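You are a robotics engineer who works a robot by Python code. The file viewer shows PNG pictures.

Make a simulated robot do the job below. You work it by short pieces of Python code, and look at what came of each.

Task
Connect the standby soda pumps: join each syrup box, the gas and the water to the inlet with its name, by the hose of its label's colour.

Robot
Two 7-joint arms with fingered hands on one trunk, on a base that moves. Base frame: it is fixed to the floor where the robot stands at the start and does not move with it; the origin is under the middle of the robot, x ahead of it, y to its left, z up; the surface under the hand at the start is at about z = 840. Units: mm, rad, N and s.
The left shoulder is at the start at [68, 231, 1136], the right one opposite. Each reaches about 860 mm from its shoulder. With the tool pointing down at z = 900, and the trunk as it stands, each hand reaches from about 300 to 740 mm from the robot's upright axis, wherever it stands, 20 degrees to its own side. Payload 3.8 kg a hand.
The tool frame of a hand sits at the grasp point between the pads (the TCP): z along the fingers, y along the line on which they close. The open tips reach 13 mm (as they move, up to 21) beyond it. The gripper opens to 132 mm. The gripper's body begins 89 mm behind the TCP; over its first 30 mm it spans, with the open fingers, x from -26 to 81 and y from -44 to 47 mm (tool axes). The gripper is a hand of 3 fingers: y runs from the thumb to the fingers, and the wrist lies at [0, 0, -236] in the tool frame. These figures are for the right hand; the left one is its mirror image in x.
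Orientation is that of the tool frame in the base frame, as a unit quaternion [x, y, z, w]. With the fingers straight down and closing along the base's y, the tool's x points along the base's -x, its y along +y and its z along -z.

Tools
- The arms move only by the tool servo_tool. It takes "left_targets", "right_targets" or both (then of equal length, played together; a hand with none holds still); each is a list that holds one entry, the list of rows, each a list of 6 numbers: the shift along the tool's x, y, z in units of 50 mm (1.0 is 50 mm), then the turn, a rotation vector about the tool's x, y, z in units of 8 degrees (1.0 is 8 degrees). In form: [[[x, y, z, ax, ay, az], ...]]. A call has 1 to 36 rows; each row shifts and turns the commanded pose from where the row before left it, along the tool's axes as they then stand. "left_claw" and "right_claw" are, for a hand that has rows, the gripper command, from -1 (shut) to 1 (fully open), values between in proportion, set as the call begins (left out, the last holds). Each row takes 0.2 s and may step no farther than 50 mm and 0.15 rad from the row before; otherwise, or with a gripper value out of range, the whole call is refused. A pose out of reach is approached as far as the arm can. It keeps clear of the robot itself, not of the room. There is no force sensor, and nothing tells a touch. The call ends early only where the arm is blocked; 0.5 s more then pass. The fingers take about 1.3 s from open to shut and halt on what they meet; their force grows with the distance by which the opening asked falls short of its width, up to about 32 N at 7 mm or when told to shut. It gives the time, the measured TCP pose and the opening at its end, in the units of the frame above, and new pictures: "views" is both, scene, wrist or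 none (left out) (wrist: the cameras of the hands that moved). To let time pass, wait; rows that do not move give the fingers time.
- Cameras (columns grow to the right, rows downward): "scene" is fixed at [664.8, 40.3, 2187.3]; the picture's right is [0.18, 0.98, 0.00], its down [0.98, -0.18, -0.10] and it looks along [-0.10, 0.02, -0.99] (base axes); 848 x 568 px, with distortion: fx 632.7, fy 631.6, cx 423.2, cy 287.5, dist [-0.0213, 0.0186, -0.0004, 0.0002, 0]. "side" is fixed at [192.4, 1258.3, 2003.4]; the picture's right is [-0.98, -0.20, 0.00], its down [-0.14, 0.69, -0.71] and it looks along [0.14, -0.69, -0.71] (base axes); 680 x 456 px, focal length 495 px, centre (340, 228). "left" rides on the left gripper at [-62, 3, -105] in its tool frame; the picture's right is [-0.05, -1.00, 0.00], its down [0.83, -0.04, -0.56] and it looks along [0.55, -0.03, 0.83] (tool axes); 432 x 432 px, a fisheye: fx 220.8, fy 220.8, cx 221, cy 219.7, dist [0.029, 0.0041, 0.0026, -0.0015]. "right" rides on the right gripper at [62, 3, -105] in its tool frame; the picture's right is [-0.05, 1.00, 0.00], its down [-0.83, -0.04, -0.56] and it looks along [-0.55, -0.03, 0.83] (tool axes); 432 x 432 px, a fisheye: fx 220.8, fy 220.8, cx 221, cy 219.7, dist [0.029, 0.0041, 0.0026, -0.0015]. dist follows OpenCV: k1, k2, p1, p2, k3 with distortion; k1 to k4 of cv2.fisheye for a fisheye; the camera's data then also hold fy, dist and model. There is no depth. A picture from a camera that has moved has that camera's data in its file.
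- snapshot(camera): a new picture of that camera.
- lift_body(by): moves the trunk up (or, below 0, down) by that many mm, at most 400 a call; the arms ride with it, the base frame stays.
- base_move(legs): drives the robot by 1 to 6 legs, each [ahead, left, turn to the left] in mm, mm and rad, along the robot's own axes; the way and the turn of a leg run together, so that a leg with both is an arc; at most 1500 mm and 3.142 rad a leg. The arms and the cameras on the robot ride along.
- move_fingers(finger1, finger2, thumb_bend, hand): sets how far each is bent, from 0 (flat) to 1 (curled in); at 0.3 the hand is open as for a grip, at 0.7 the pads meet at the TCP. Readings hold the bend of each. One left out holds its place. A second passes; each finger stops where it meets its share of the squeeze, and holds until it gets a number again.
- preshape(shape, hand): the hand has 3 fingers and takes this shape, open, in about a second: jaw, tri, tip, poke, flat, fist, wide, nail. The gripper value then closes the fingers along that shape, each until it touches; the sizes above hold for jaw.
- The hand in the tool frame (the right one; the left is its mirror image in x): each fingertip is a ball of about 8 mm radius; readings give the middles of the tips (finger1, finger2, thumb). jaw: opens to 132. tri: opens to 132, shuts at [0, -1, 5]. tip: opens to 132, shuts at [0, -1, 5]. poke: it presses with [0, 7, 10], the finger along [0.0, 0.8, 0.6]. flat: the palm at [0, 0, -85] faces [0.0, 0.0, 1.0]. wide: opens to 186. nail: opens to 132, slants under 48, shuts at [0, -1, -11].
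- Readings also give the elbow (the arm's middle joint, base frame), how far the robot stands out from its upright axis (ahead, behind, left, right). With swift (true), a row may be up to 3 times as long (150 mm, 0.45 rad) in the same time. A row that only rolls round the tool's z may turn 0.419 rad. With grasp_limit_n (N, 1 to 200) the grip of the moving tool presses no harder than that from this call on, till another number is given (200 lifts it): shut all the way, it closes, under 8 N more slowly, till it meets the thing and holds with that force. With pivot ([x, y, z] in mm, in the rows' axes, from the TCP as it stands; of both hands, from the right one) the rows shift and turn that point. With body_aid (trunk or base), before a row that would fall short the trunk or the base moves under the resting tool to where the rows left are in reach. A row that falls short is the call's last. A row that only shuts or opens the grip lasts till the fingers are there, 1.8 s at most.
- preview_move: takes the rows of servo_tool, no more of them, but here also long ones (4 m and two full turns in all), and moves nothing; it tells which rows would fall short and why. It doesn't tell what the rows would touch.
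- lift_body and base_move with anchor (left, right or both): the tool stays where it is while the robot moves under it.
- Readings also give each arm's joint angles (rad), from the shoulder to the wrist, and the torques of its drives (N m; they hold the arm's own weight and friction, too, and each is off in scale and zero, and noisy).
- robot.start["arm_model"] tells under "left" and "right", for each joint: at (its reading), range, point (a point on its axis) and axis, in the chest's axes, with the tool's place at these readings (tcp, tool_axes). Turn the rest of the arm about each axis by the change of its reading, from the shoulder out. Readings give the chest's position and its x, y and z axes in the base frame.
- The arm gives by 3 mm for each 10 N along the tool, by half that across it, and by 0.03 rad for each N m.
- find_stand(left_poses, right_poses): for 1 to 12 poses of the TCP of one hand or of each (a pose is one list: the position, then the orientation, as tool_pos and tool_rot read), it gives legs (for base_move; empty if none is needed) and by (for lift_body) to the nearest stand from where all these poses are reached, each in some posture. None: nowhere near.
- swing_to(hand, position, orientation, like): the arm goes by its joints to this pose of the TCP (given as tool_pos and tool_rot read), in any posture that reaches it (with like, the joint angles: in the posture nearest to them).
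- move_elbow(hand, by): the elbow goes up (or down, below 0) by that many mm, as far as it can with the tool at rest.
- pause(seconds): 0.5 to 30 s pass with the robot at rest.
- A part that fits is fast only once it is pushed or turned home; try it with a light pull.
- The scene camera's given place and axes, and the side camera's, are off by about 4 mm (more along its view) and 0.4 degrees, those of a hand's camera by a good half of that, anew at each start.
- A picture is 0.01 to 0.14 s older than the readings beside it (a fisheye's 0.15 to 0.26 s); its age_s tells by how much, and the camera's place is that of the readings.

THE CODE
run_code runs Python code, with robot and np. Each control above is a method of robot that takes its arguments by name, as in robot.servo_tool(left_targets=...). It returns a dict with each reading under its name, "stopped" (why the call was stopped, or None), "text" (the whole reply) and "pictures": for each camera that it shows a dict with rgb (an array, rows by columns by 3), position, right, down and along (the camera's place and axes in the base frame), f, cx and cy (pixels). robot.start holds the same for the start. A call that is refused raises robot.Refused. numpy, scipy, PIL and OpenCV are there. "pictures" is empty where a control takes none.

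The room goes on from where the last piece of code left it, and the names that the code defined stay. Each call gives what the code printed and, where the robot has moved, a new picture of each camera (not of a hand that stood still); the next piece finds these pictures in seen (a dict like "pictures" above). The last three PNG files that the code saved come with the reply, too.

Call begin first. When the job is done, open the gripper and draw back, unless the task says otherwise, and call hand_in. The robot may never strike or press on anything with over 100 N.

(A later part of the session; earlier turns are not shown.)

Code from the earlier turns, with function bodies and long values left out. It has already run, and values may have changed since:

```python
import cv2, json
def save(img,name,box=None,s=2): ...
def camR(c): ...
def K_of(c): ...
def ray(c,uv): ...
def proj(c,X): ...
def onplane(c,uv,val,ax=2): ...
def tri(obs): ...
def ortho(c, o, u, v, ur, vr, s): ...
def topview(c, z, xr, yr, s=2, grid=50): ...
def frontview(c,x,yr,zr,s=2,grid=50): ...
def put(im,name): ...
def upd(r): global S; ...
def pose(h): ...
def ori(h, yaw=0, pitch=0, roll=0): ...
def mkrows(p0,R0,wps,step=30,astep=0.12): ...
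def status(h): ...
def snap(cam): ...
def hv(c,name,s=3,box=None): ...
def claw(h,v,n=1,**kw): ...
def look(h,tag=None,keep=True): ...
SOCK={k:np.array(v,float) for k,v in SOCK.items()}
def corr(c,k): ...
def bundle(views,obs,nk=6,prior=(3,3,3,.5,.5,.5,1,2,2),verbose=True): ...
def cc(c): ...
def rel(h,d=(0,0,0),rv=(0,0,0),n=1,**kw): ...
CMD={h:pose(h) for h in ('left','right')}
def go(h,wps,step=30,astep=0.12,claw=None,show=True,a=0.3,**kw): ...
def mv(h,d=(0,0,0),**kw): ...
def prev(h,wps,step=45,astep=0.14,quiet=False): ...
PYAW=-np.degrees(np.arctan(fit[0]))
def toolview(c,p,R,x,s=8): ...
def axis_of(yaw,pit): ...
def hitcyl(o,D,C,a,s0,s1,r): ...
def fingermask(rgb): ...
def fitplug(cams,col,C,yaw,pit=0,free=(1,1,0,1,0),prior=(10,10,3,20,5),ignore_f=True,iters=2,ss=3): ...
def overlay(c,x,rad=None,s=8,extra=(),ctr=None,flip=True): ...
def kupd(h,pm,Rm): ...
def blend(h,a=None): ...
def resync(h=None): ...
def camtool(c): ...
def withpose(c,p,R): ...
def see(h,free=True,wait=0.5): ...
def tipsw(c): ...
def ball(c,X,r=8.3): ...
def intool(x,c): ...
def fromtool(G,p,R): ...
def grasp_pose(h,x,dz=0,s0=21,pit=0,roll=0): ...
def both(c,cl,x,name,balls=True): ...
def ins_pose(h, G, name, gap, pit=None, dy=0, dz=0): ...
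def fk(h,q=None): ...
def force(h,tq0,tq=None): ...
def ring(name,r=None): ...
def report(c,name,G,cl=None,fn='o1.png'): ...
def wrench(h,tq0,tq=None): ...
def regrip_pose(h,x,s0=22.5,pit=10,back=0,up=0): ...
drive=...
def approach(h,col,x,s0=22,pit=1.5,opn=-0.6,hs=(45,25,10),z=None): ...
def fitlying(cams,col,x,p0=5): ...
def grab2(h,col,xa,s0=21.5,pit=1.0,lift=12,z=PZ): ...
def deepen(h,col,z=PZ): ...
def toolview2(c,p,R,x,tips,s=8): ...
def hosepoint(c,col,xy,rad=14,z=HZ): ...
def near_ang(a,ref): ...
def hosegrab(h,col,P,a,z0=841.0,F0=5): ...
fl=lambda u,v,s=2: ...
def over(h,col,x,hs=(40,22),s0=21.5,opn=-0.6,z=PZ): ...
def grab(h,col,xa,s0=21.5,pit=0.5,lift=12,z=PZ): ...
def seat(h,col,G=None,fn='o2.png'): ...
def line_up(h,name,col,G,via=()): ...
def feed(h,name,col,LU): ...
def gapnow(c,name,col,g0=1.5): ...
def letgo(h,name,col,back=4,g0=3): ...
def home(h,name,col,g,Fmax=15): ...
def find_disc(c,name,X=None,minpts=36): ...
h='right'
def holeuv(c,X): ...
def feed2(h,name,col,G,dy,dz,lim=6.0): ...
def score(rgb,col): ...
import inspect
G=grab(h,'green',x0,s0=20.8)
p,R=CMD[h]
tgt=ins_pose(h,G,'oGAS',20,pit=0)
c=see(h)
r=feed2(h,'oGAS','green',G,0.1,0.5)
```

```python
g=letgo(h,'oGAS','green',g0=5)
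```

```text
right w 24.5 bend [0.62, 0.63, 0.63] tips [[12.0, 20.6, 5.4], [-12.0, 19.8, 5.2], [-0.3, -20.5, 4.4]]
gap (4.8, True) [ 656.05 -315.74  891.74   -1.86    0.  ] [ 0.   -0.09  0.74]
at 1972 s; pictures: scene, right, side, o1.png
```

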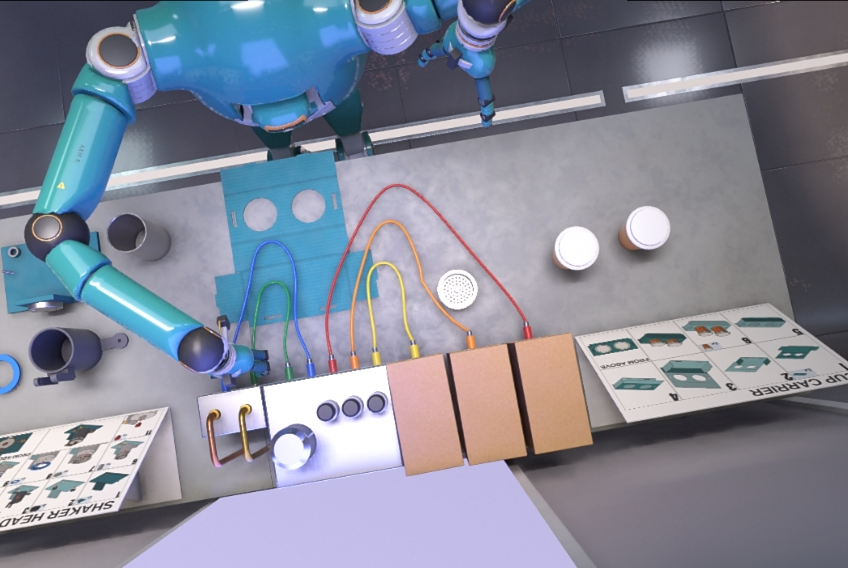

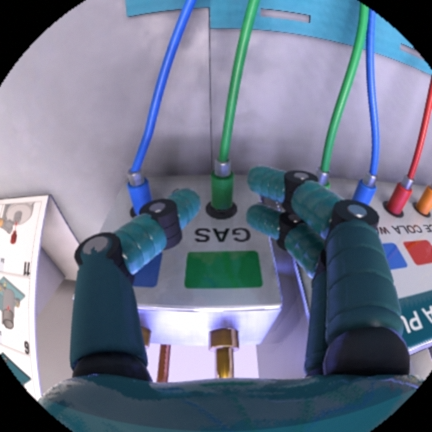

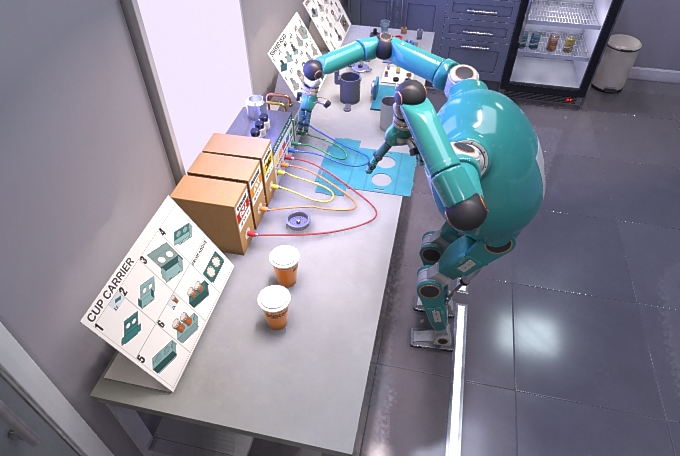

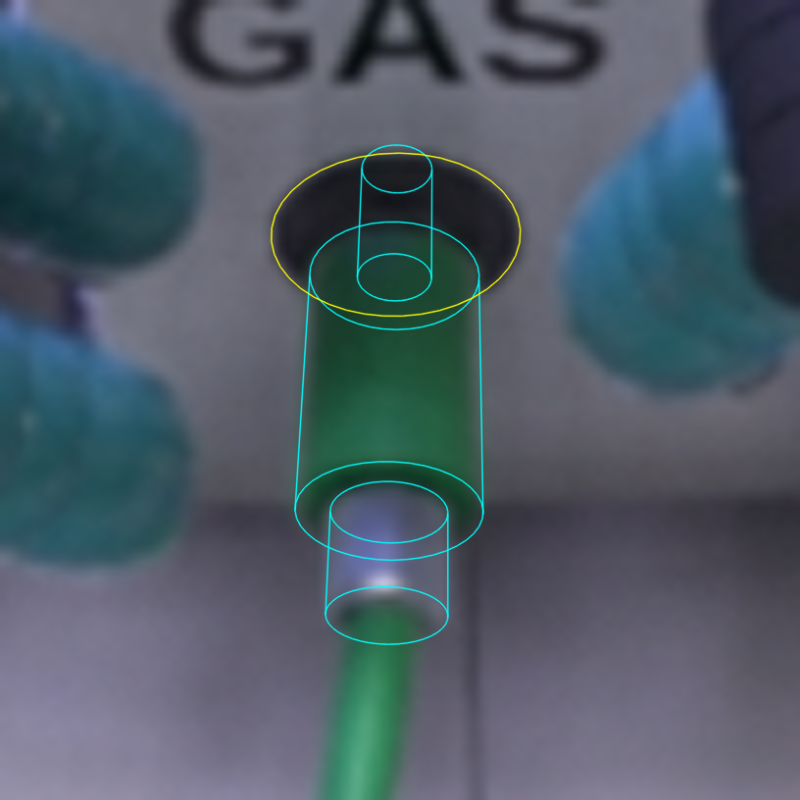

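```python
g=home(h,'oGAS','green',g,Fmax=16)
```

```text
right w 10.1 bend [0.67, 0.66, 0.67] tips [[12.1, 12.0, 5.2], [-11.8, 14.2, 4.5], [0.2, -14.5, 4.2]]
right w 9.7 bend [0.68, 0.67, 0.67] tips [[11.3, 11.8, 4.8], [-12.6, 12.5, 4.8], [-0.2, -13.5, 4.1]]
closed [-0.32  0.56 -0.44] (6.0, True)
2 [ 4.22 -0.67 -0.7 ] [0.94 0.38 0.09] (5.9, True) -7.3
4 [ 6.06  0.1  -0.36] [1.07 0.75 0.02] (5.7, True) -7.4
6 [ 9.78 -0.45  0.55] [1.46 0.17 0.3 ] (6.0, True) -6.7
8 [13.15 -0.75 -0.86] [ 1.75  0.43 -0.12] (4.9, True) -7.5
10 [ 9.29 -0.01 -0.9 ] [5.48 0.33 0.06] (-0.1, False) -8.7
12 [13.32 -0.93 -0.26] [ 5.93 -0.35 -0.29] (0.1, False) -8.0
14 [17.4  -0.51 -0.33] [ 6.01  0.03 -0.18] (-0.2, False) -8.2
pull 3.5 [-3.86  1.94 -1.69] [ 5.68 -0.05  0.48] (-1.1, False)
again [15.73  0.23 -0.6 ] (-1.5, False)
right w 24.9 bend [0.62, 0.62, 0.62] tips [[11.8, 20.5, 5.6], [-12.2, 20.4, 5.1], [0.9, -22.1, 3.7]]
gap (-1.7, False) [ 662.53 -316.73  891.     -1.25    0.  ] [0. 0. 0.]
at 1994 s; pictures: scene, side, o1.png
```

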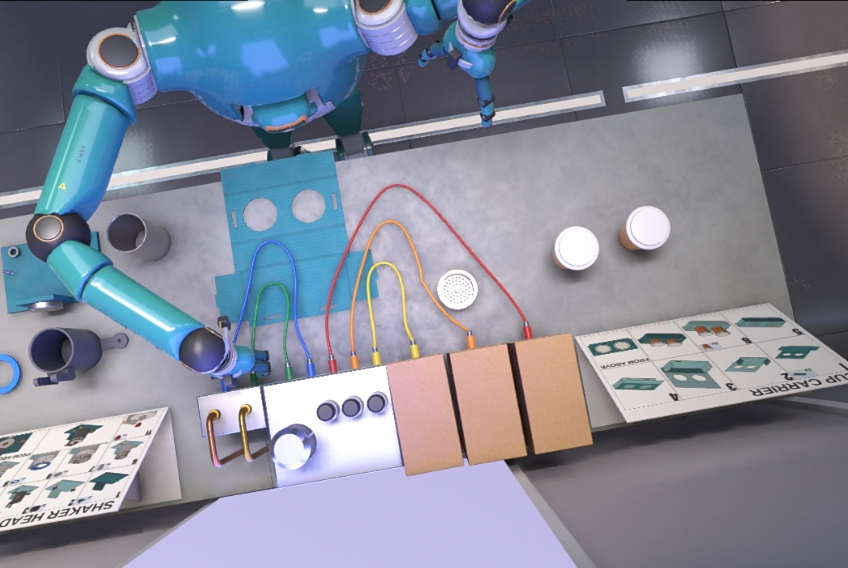

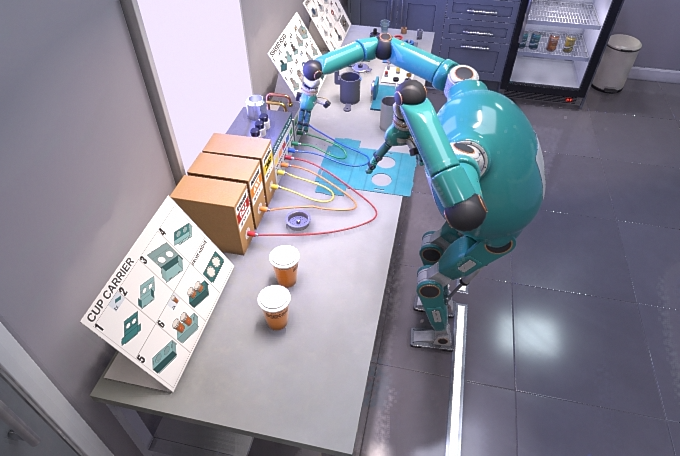

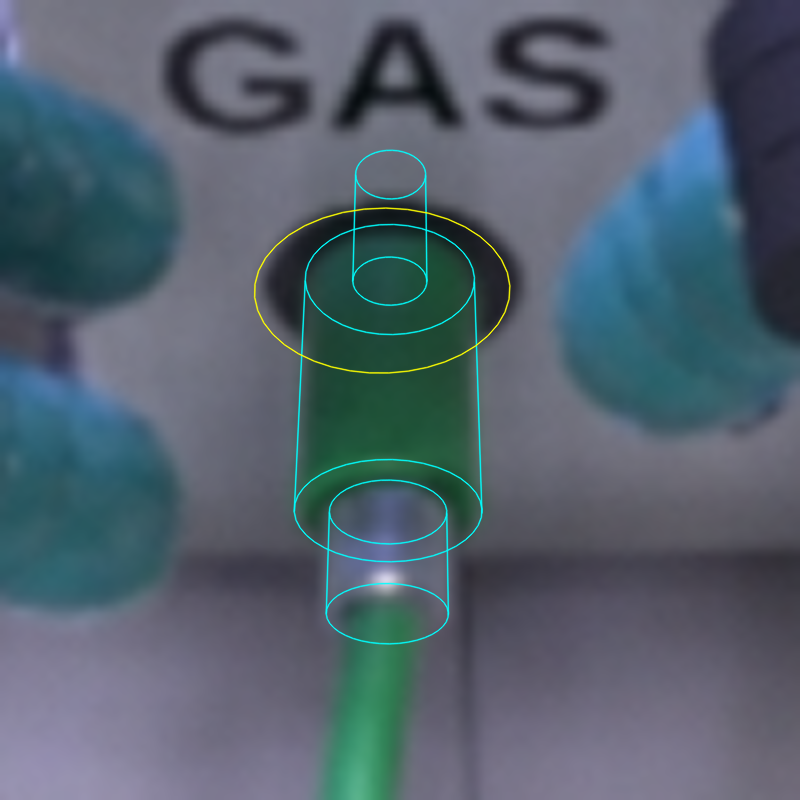

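```python
p,R=CMD[h]
print(p)
go(h,[(p+[-25,0,25],R),(np.array([560,-300,975.]),ori(h,PYAW+3,12))],step=12)
claw(h,1,n=5)
go(h,[(np.array([560,-230,965.]),ori(h,PYAW,15))],step=15)
c=see(h)
save(c['rgb'][::-1,::-1].copy(),'o1.png',s=2)
```

```text
[ 641.15 -315.04  927.29]
right pos [ 558.7 -300.3  974.4] yaw/roll/pitch [ 2.08  0.01 12.17] w 24.9 q [ 2.1   1.11 -1.47  1.75  1.66 -1.41 -0.5 ] elbow [340.8, -555.8, 1214.1] t 1996.4
right w 130.5 bend [0.3, 0.3, 0.31] tips [[12.0, 73.8, 5.2], [-11.5, 74.4, 5.4], [0.4, -74.6, 4.3]]
right pos [ 560.4 -229.4  964. ] yaw/roll/pitch [-0.84 -0.23 15.18] w 130.5 q [ 2.11  0.92 -1.47  1.71  1.57 -1.41 -0.29] elbow [374.7, -496.9, 1209.7] t 1999.9
at 2000 s; pictures: scene, right, side, o1.png
```

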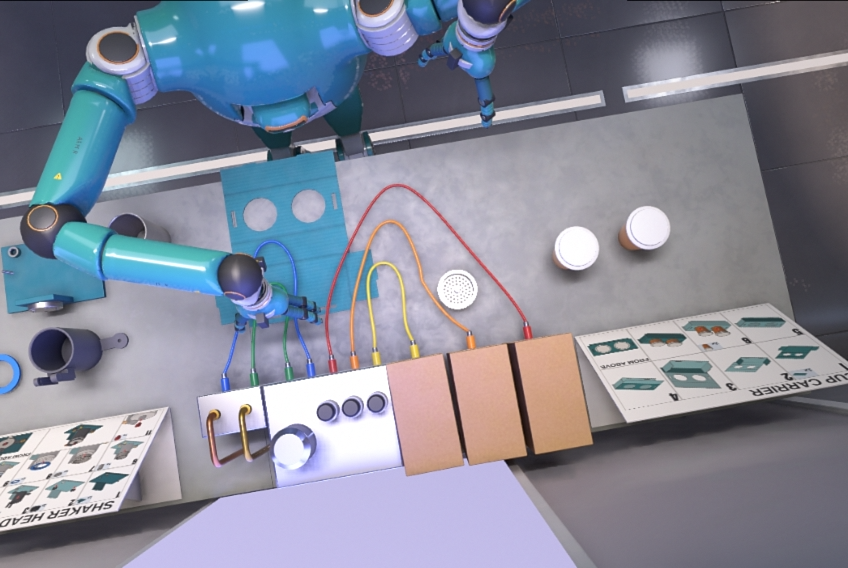

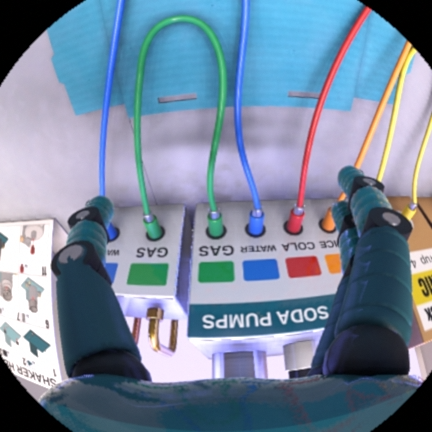

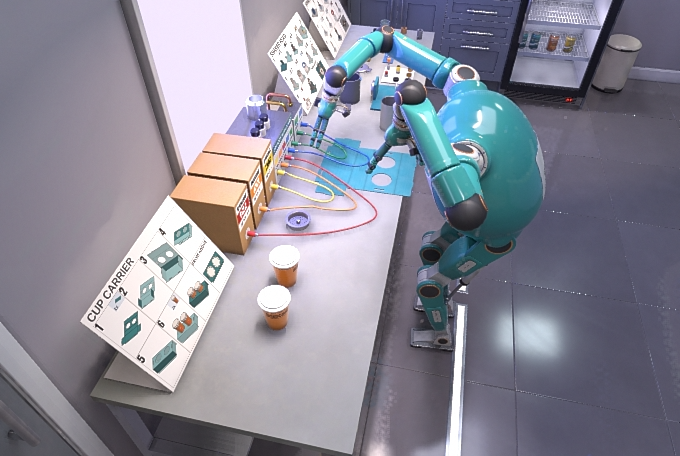

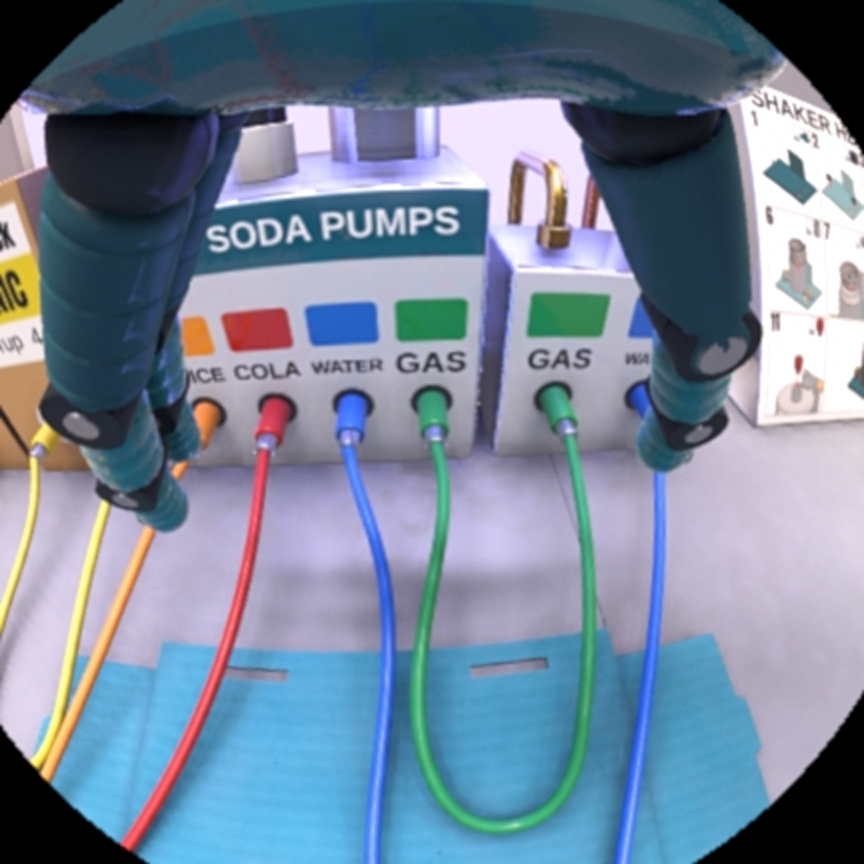

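```python
COL={'oWATER':'blue','oGAS':'green','GAS':'green','WATER':'blue','COLA':'red','JUICE':'orange','TONIC':'yellow','bTONIC':'yellow','bJUICE':'orange','bCOLA':'red'}
views=[]
plan=[(-346,['oWATER','oGAS']),(-222,['GAS','WATER']),(-110,['COLA','JUICE','TONIC'])]
for y,names in plan:
    T=(np.array([605,y,950.]),ori(h,PYAW,10))
    if not prev(h,[T],quiet=True): print('no reach',y); continue
    go(h,[T],step=20,show=False); c=see(h); views.append(c)
    for nme in names:
        gg=gapnow(c,nme,COL[nme],0); print(nme,gg[:2],gg[2].round(1))
put(np.hstack([cv2.resize(v['rgb'][::-1,::-1][90:290,116:316].copy(),None,fx=3,fy=3,interpolation=cv2.INTER_CUBIC) for v in views]),'o1.png')
status(h)
```

```text
oWATER (-0.9, False) [ 660.7 -375.1  891.    -0.7    0. ]
oGAS (-0.3, False) [ 661.2 -315.6  891.    -1.7    0. ]
GAS (-1.4, False) [ 663.5 -244.2  891.    -1.7    0. ]
WATER (-2.7, False) [ 665.5 -198.9  891.    -1.1    0. ]
COLA (-1.5, False) [ 665.1 -153.6  891.    -0.8    0. ]
JUICE (-2.7, False) [ 667.  -108.4  891.    -1.     0. ]
TONIC (-2.9, False) [668. -63. 891.  -2.   0.]
right pos [ 606.5 -110.8  948.2] yaw/roll/pitch [-0.83 -0.27  9.99] w 130.5 q [ 2.13  0.47 -1.45  1.1   1.64 -1.47 -0.47] elbow [396.0, -358.6, 1183.1] t 2007.3
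at 2007 s; pictures: scene, right, side, o1.png
```

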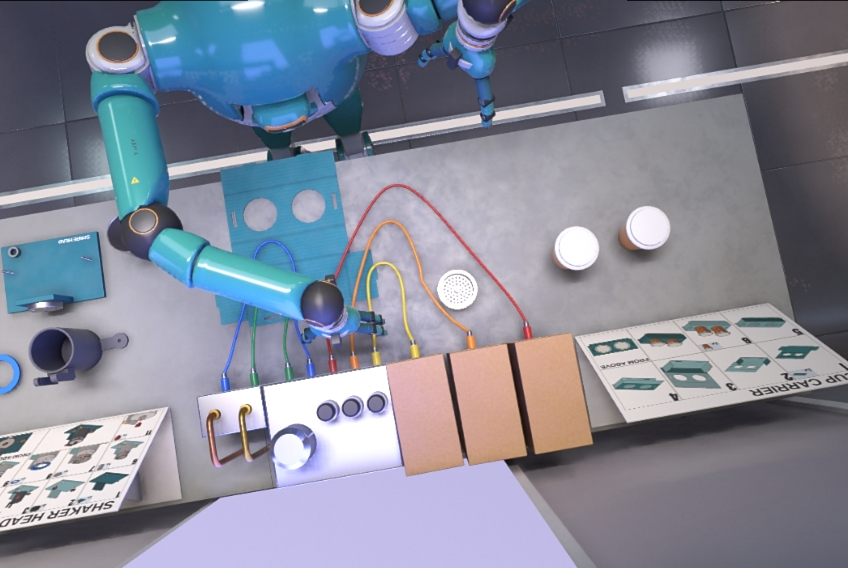

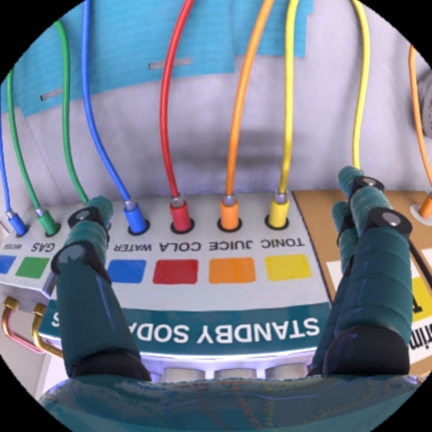

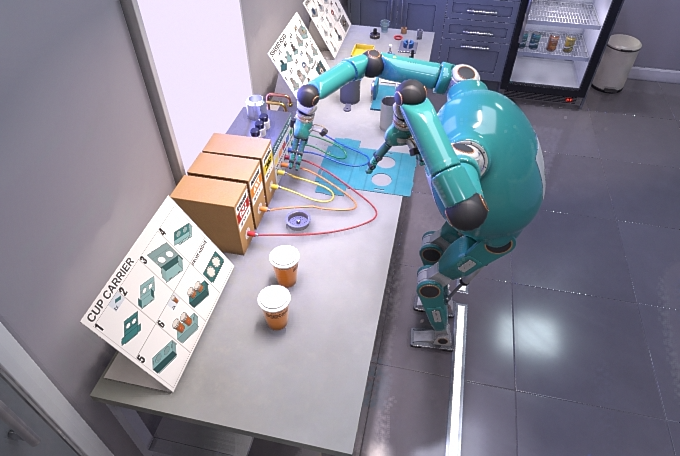

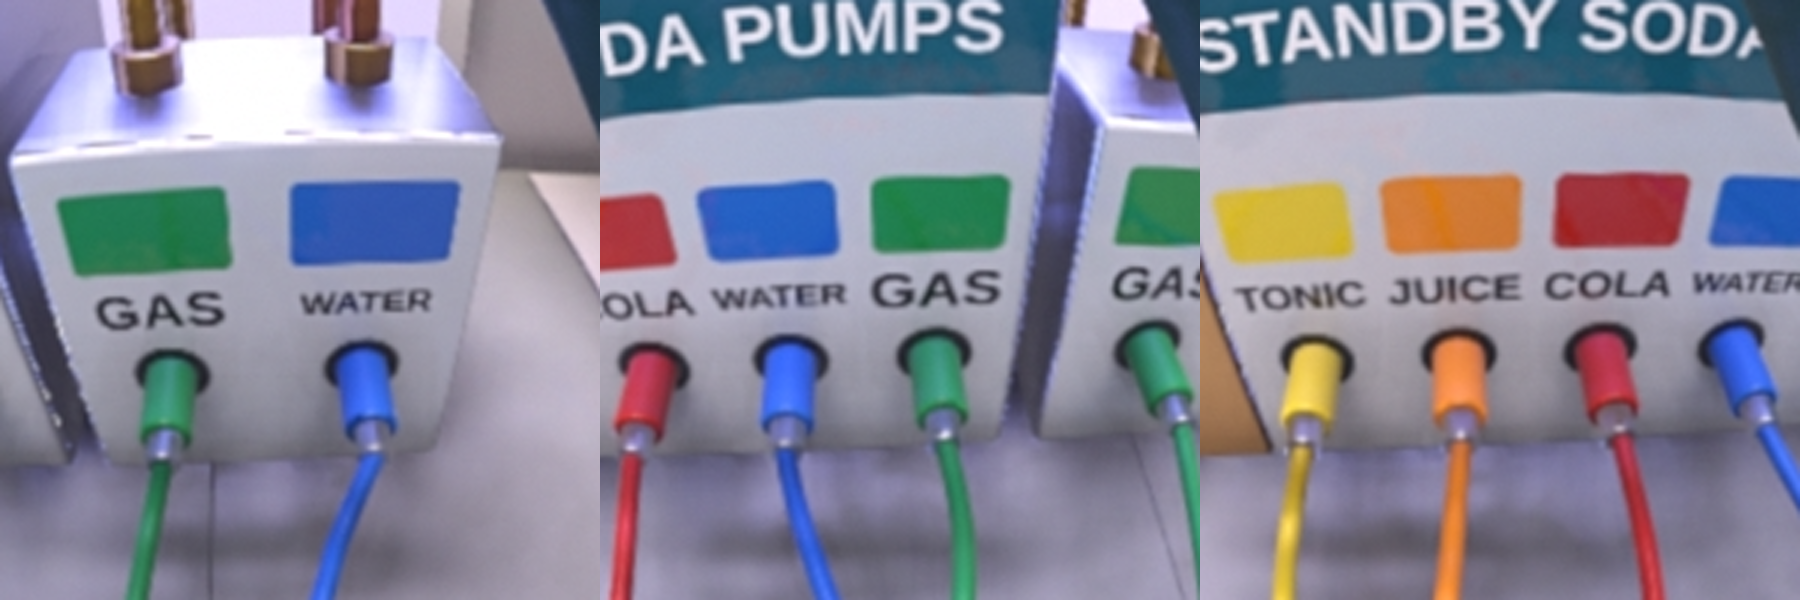

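```python
T1=(np.array([550,-80,975.]),ori(h,10,15))
T2=(np.array([550,50,975.]),ori(h,25,20))
ok=prev(h,[T1,T2])
print(ok)
if ok:
    go(h,[T1,T2],step=20); c=see(h)
    for nme in ['bTONIC','bJUICE','bCOLA']:
        try:
            gg=gapnow(c,nme,COL[nme],0); print(nme,gg[:2],gg[2].round(1))
        except Exception as e: print(nme,e)
    save(c['rgb'][::-1,::-1].copy(),'o1.png',s=2.5)
```

```text
5 rows: every row is in reach
True
right pos [551.6  50.6 976.1] yaw/roll/pitch [24.7  -0.25 19.99] w 130.5 q [ 2.25  0.18 -1.42  1.02  1.57 -1.33 -0.66] elbow [373.3, -264.3, 1197.1] t 2009.9
bTONIC (0.5, True) [665.9  15.6 890.7  -0.3   0. ]
bJUICE (1.8, True) [666.8 130.7 891.    0.9   0. ]
bCOLA (0.3, False) [670.  248.7 891.    2.9   0. ]
at 2010 s; pictures: scene, right, side, o1.png
```

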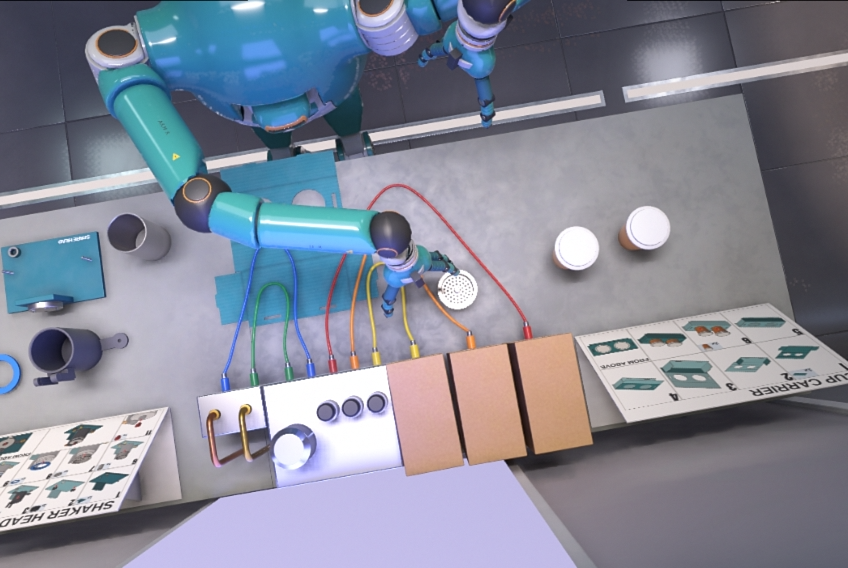

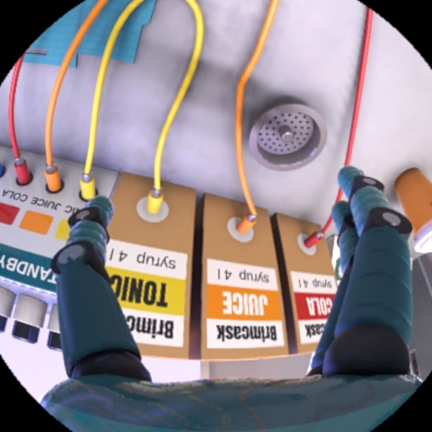

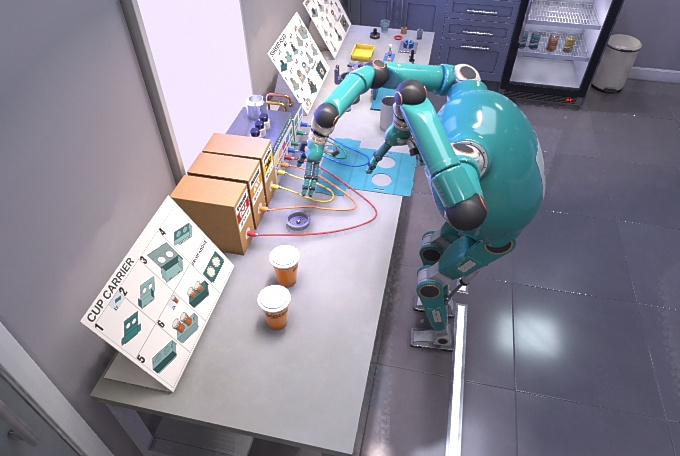

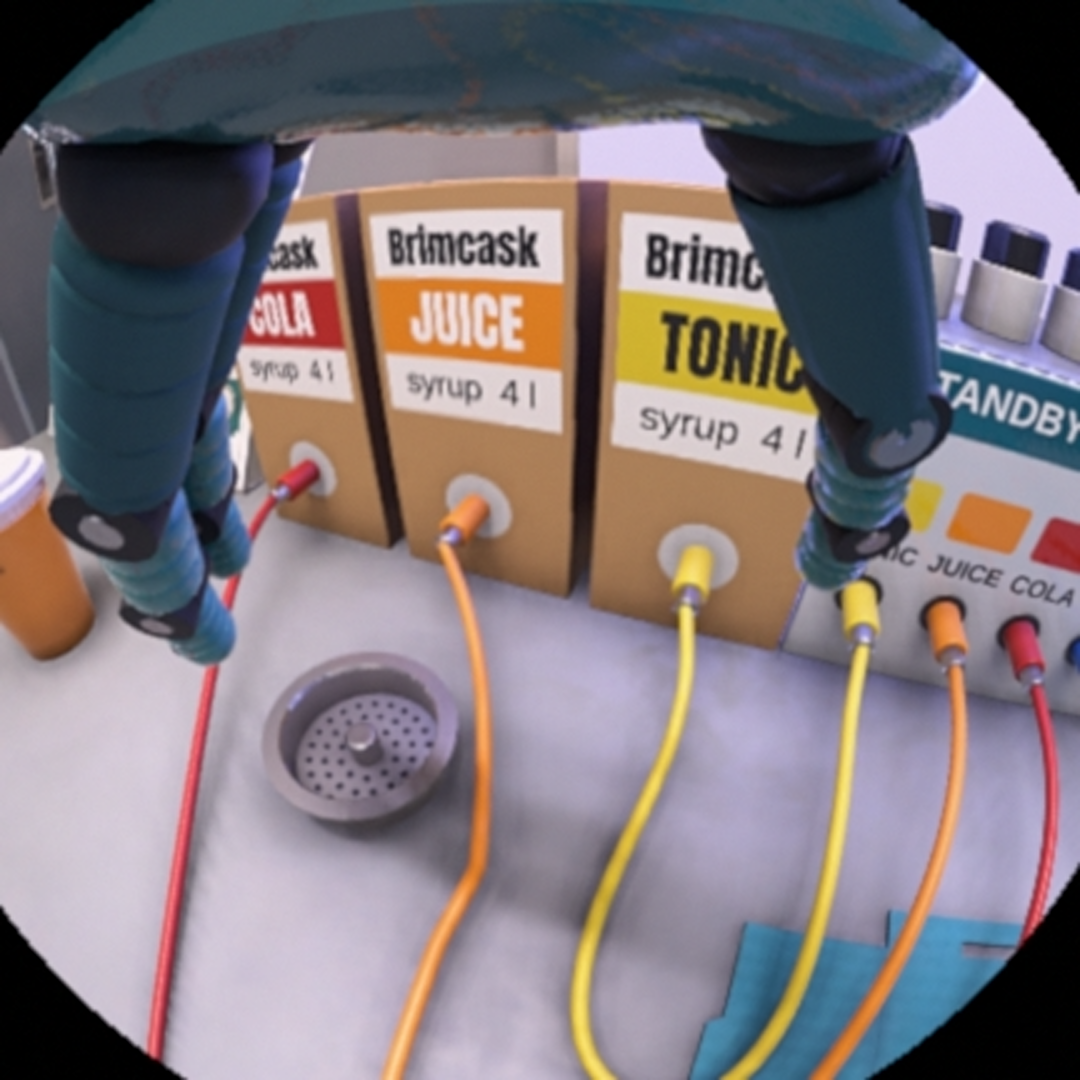

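```python
T2=(np.array([600,60,955.]),ori(h,35,5))
ok=prev(h,[T2]); print(ok)
if ok:
    go(h,[T2],step=15); c=see(h)
    ims=[]
    for nme in ['bCOLA','bJUICE','bTONIC']:
        gg=gapnow(c,nme,COL[nme],0); print(nme,gg[:2],gg[2].round(1))
        uv=proj(c,SOCK[nme]-[10,0,0]); u,v=int(uv[0]),int(uv[1])
        pad=cv2.copyMakeBorder(c['rgb'],50,50,50,50,cv2.BORDER_CONSTANT)
        ims.append(cv2.resize(pad[v+50-35:v+50+35,u+50-35:u+50+35][::-1,::-1].copy(),(560,560),interpolation=cv2.INTER_CUBIC))
    put(np.hstack(ims),'o1.png')
```

```text
3 rows: right hand would fall short: row 2, 3 (row 2: the arm is stretched; short by 6.0 mm and 0.035 rad; no clear posture reaches the last pose from here; it does with the base 71.0 mm ahead and 71.0 to the left; it does with the tool turned by [0.297, -0.436, 0.0] rad about the base axes; with body_aid the robot looks for a place from which the rows are in reach)
False
at 2010 s; pictures: scene, side
```

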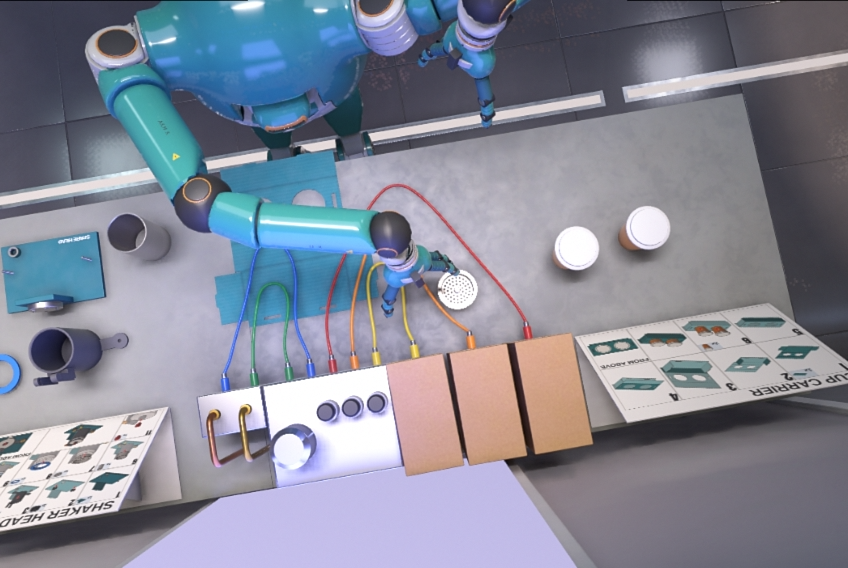

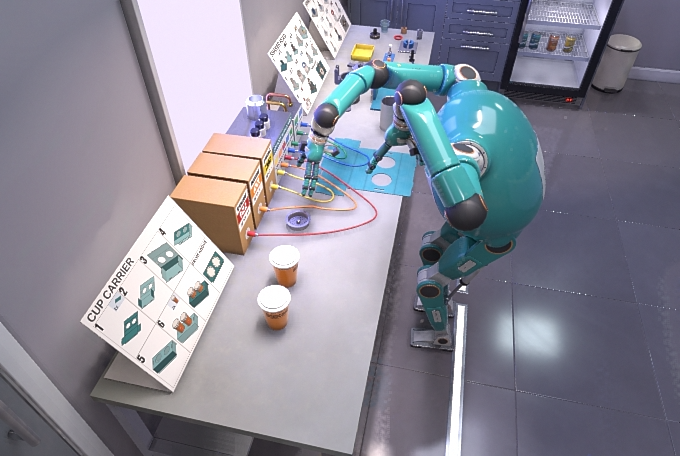

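```python
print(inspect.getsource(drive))
go(h,[(np.array([520,-120,1010.]),ori(h,15,15))],step=20)
drive([[0,200,0]])
status(h); status('left')
```

```text
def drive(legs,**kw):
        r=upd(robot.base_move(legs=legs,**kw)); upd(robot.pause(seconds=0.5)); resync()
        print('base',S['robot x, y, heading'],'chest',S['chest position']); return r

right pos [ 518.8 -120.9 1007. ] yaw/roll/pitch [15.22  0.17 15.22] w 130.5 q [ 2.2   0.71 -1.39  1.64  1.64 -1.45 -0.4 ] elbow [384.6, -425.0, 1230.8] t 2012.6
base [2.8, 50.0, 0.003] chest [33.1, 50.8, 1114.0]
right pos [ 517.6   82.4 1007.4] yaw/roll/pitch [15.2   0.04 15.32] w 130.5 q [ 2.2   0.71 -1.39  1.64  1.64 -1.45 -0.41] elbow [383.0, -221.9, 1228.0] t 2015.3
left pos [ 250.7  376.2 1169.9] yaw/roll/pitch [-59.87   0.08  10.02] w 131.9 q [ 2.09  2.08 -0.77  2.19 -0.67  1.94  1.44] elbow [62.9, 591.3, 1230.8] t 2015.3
at 2015 s; pictures: scene, right, left, side
```

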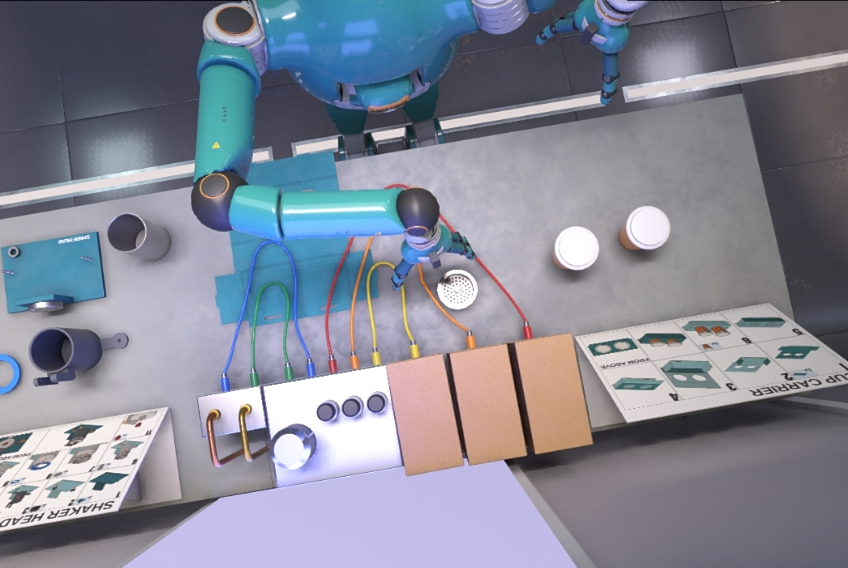

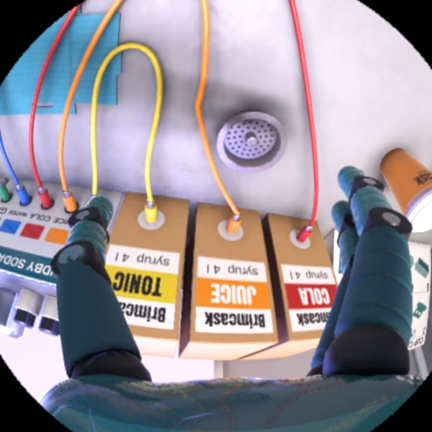

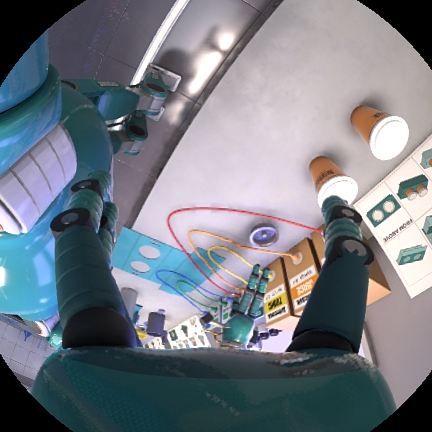

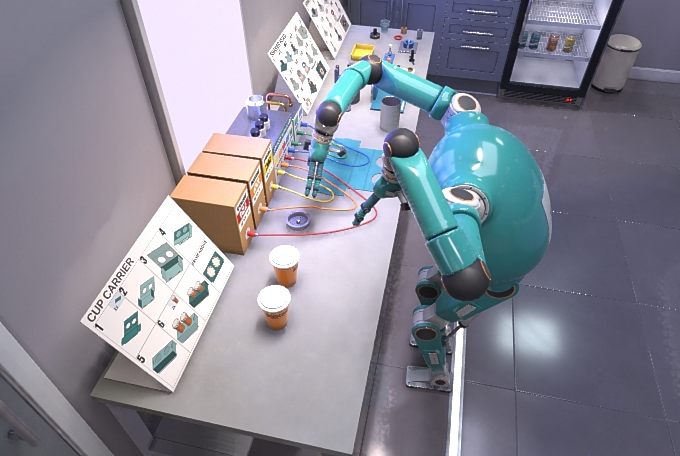

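```python
ims=[]
for nme in ['bTONIC','bJUICE','bCOLA']:
    y=SOCK[nme][1]
    for T in [(np.array([612,min(y,225),945.]),ori(h,PYAW,12)),(np.array([600,min(y,215),945.]),ori(h,10,20))]:
        if prev(h,[T],quiet=True): break
    else:
        print('no reach',nme); continue
    go(h,[T],step=18,show=False); c=see(h)
    gg=gapnow(c,nme,COL[nme],0); print(nme,T[0],gg[:2],gg[2].round(1),(gg[3]-SOCK[nme]).round(1))
    ims.append(cv2.resize(overlay(c,gg[2],ctr=gg[2][:3],extra=[ring(nme)+gg[3]-SOCK[nme]]),(600,600),interpolation=cv2.INTER_AREA))
put(np.hstack(ims[::-1]),'o1.png')
status(h)
```

```text
bTONIC [612.    15.48 945.  ] (0.3, True) [666.1  15.  890.3   1.    0. ] [ 0.  -0.7 -0.7]
bJUICE [612. 131. 945.] (0.8, True) [667.8 131.6 892.4  -1.4   0. ] [ 0.  -0.1  1.2]
3 rows: right hand would fall short: row 3 (row 3: the arm is stretched; short by 20.0 mm and 0.0 rad; no clear posture reaches the last pose from here; it does with the base 100.0 mm ahead and 0.0 to the left; it does with the tool turned by [0.175, -0.192, 0.035] rad about the base axes; with body_aid the robot looks for a place from which the rows are in reach)
bCOLA [600. 215. 945.] (0.3, True) [670.  248.6 892.7   0.6   0. ] [0.  0.6 1.7]
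right pos [601.  215.4 946. ] yaw/roll/pitch [ 9.96 -0.36 19.97] w 130.5 q [ 2.19  0.17 -1.46  0.88  1.52 -1.34 -0.55] elbow [376.5, -59.2, 1173.9] t 2022.9
at 2023 s; pictures: scene, right, side, o1.png
```

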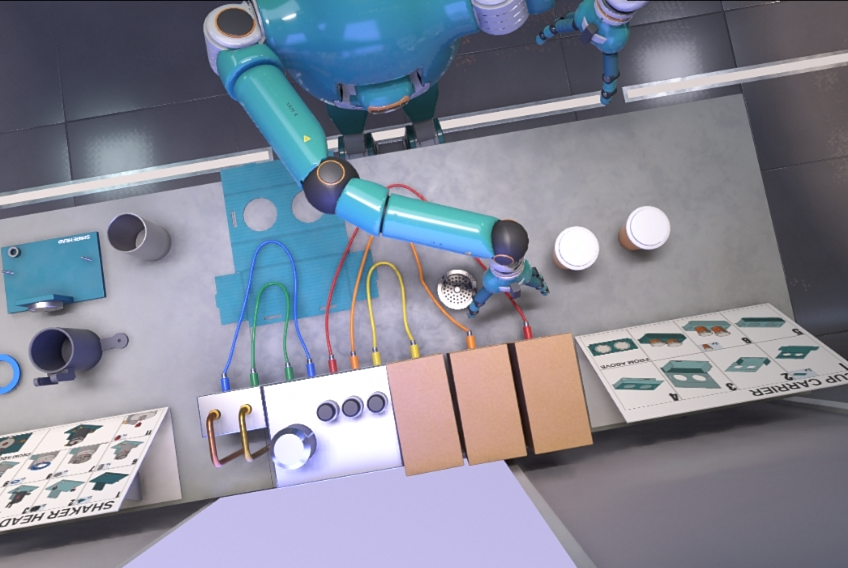

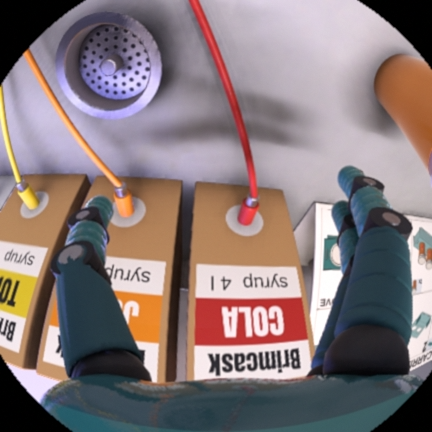

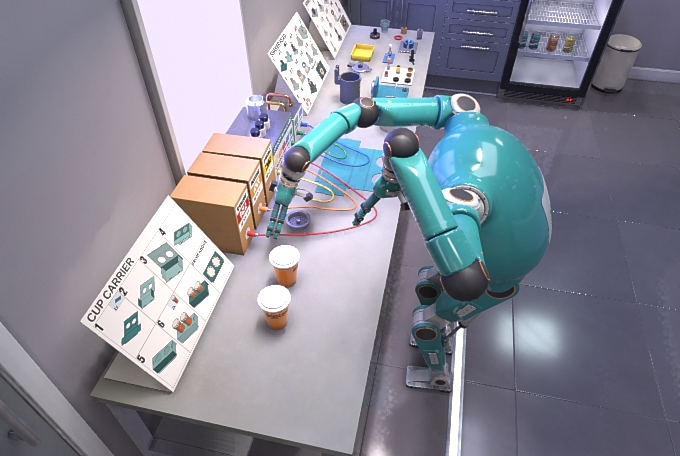

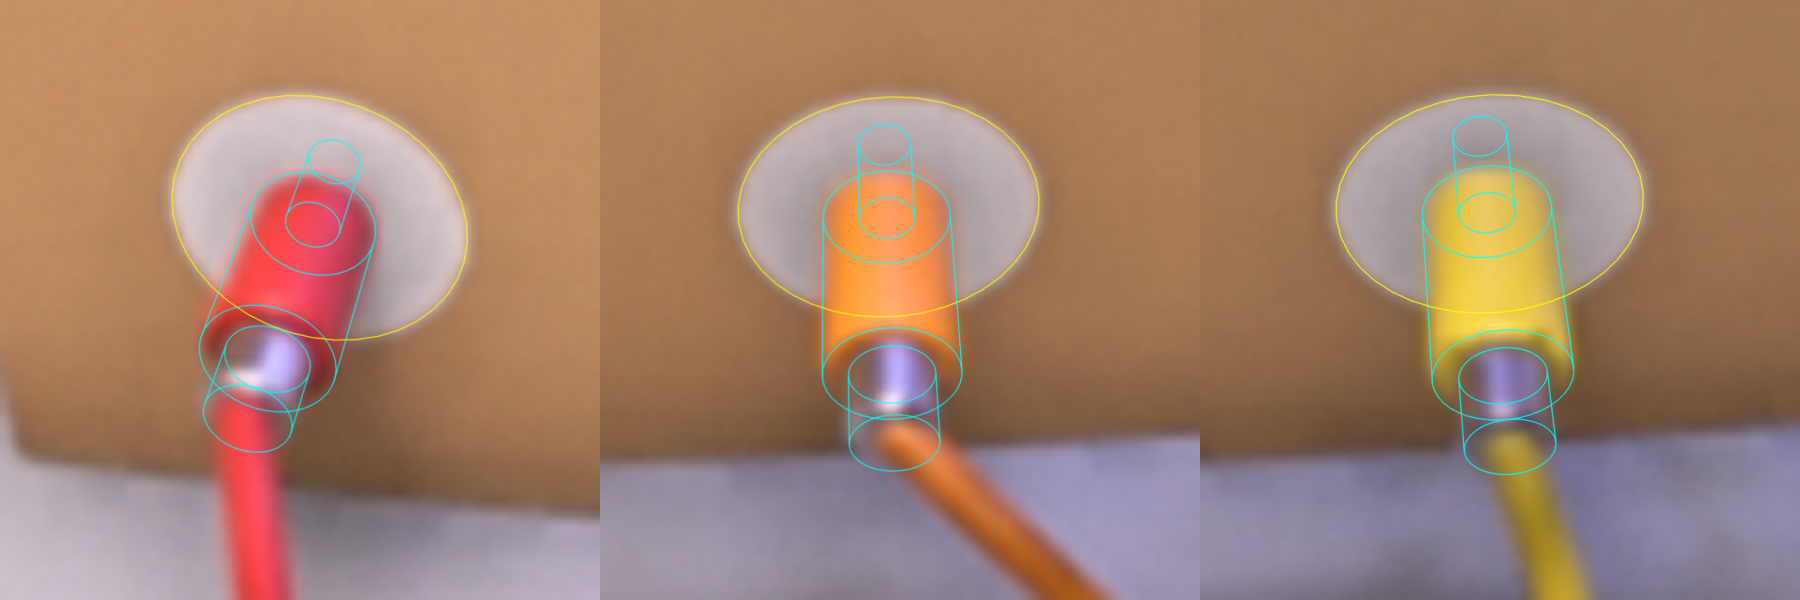

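```python
W=[(np.array([570,140,1010.]),ori(h,10,15)),(np.array([480,-60,1090.]),ori(h,15,10)),(np.array([350,-220,1150.]),ori(h,20,5))]
ok=prev(h,W); print(ok)
if ok: go(h,W,step=30)
upd(robot.pause(seconds=3))
cs=snap('scene'); s0=robot.start['pictures']['scene']['rgb']
a=s0[120:540,0:848]; b=cs['rgb'][120:540,0:848]
save(np.vstack([a,b]).copy(),'o1.png',s=1.5)
cd=snap('side'); d0=robot.start['pictures']['side']['rgb']
save(np.hstack([d0[0:420,80:450],cd['rgb'][0:420,80:450]]).copy(),'o2.png',s=2)
status(h); status('left')
```

```text
14 rows: every row is in reach
True
right pos [ 351.2 -219.1 1147.9] yaw/roll/pitch [19.82 -0.12  5.33] w 130.5 q [ 2.25  1.67 -1.07  2.11  2.2  -1.89 -0.81] elbow [194.8, -458.2, 1252.8] t 2028.1
right pos [ 351.2 -219.1 1147.9] yaw/roll/pitch [19.82 -0.12  5.33] w 130.5 q [ 2.25  1.67 -1.07  2.11  2.2  -1.89 -0.81] elbow [194.8, -458.2, 1252.8] t 2031.1
left pos [ 250.7  376.  1170. ] yaw/roll/pitch [-59.87   0.08  10.02] w 131.9 q [ 2.08  2.08 -0.76  2.19 -0.67  1.93  1.44] elbow [63.4, 591.0, 1232.7] t 2031.1
at 2031 s; pictures: scene, right, side, o1.png, o2.png
```

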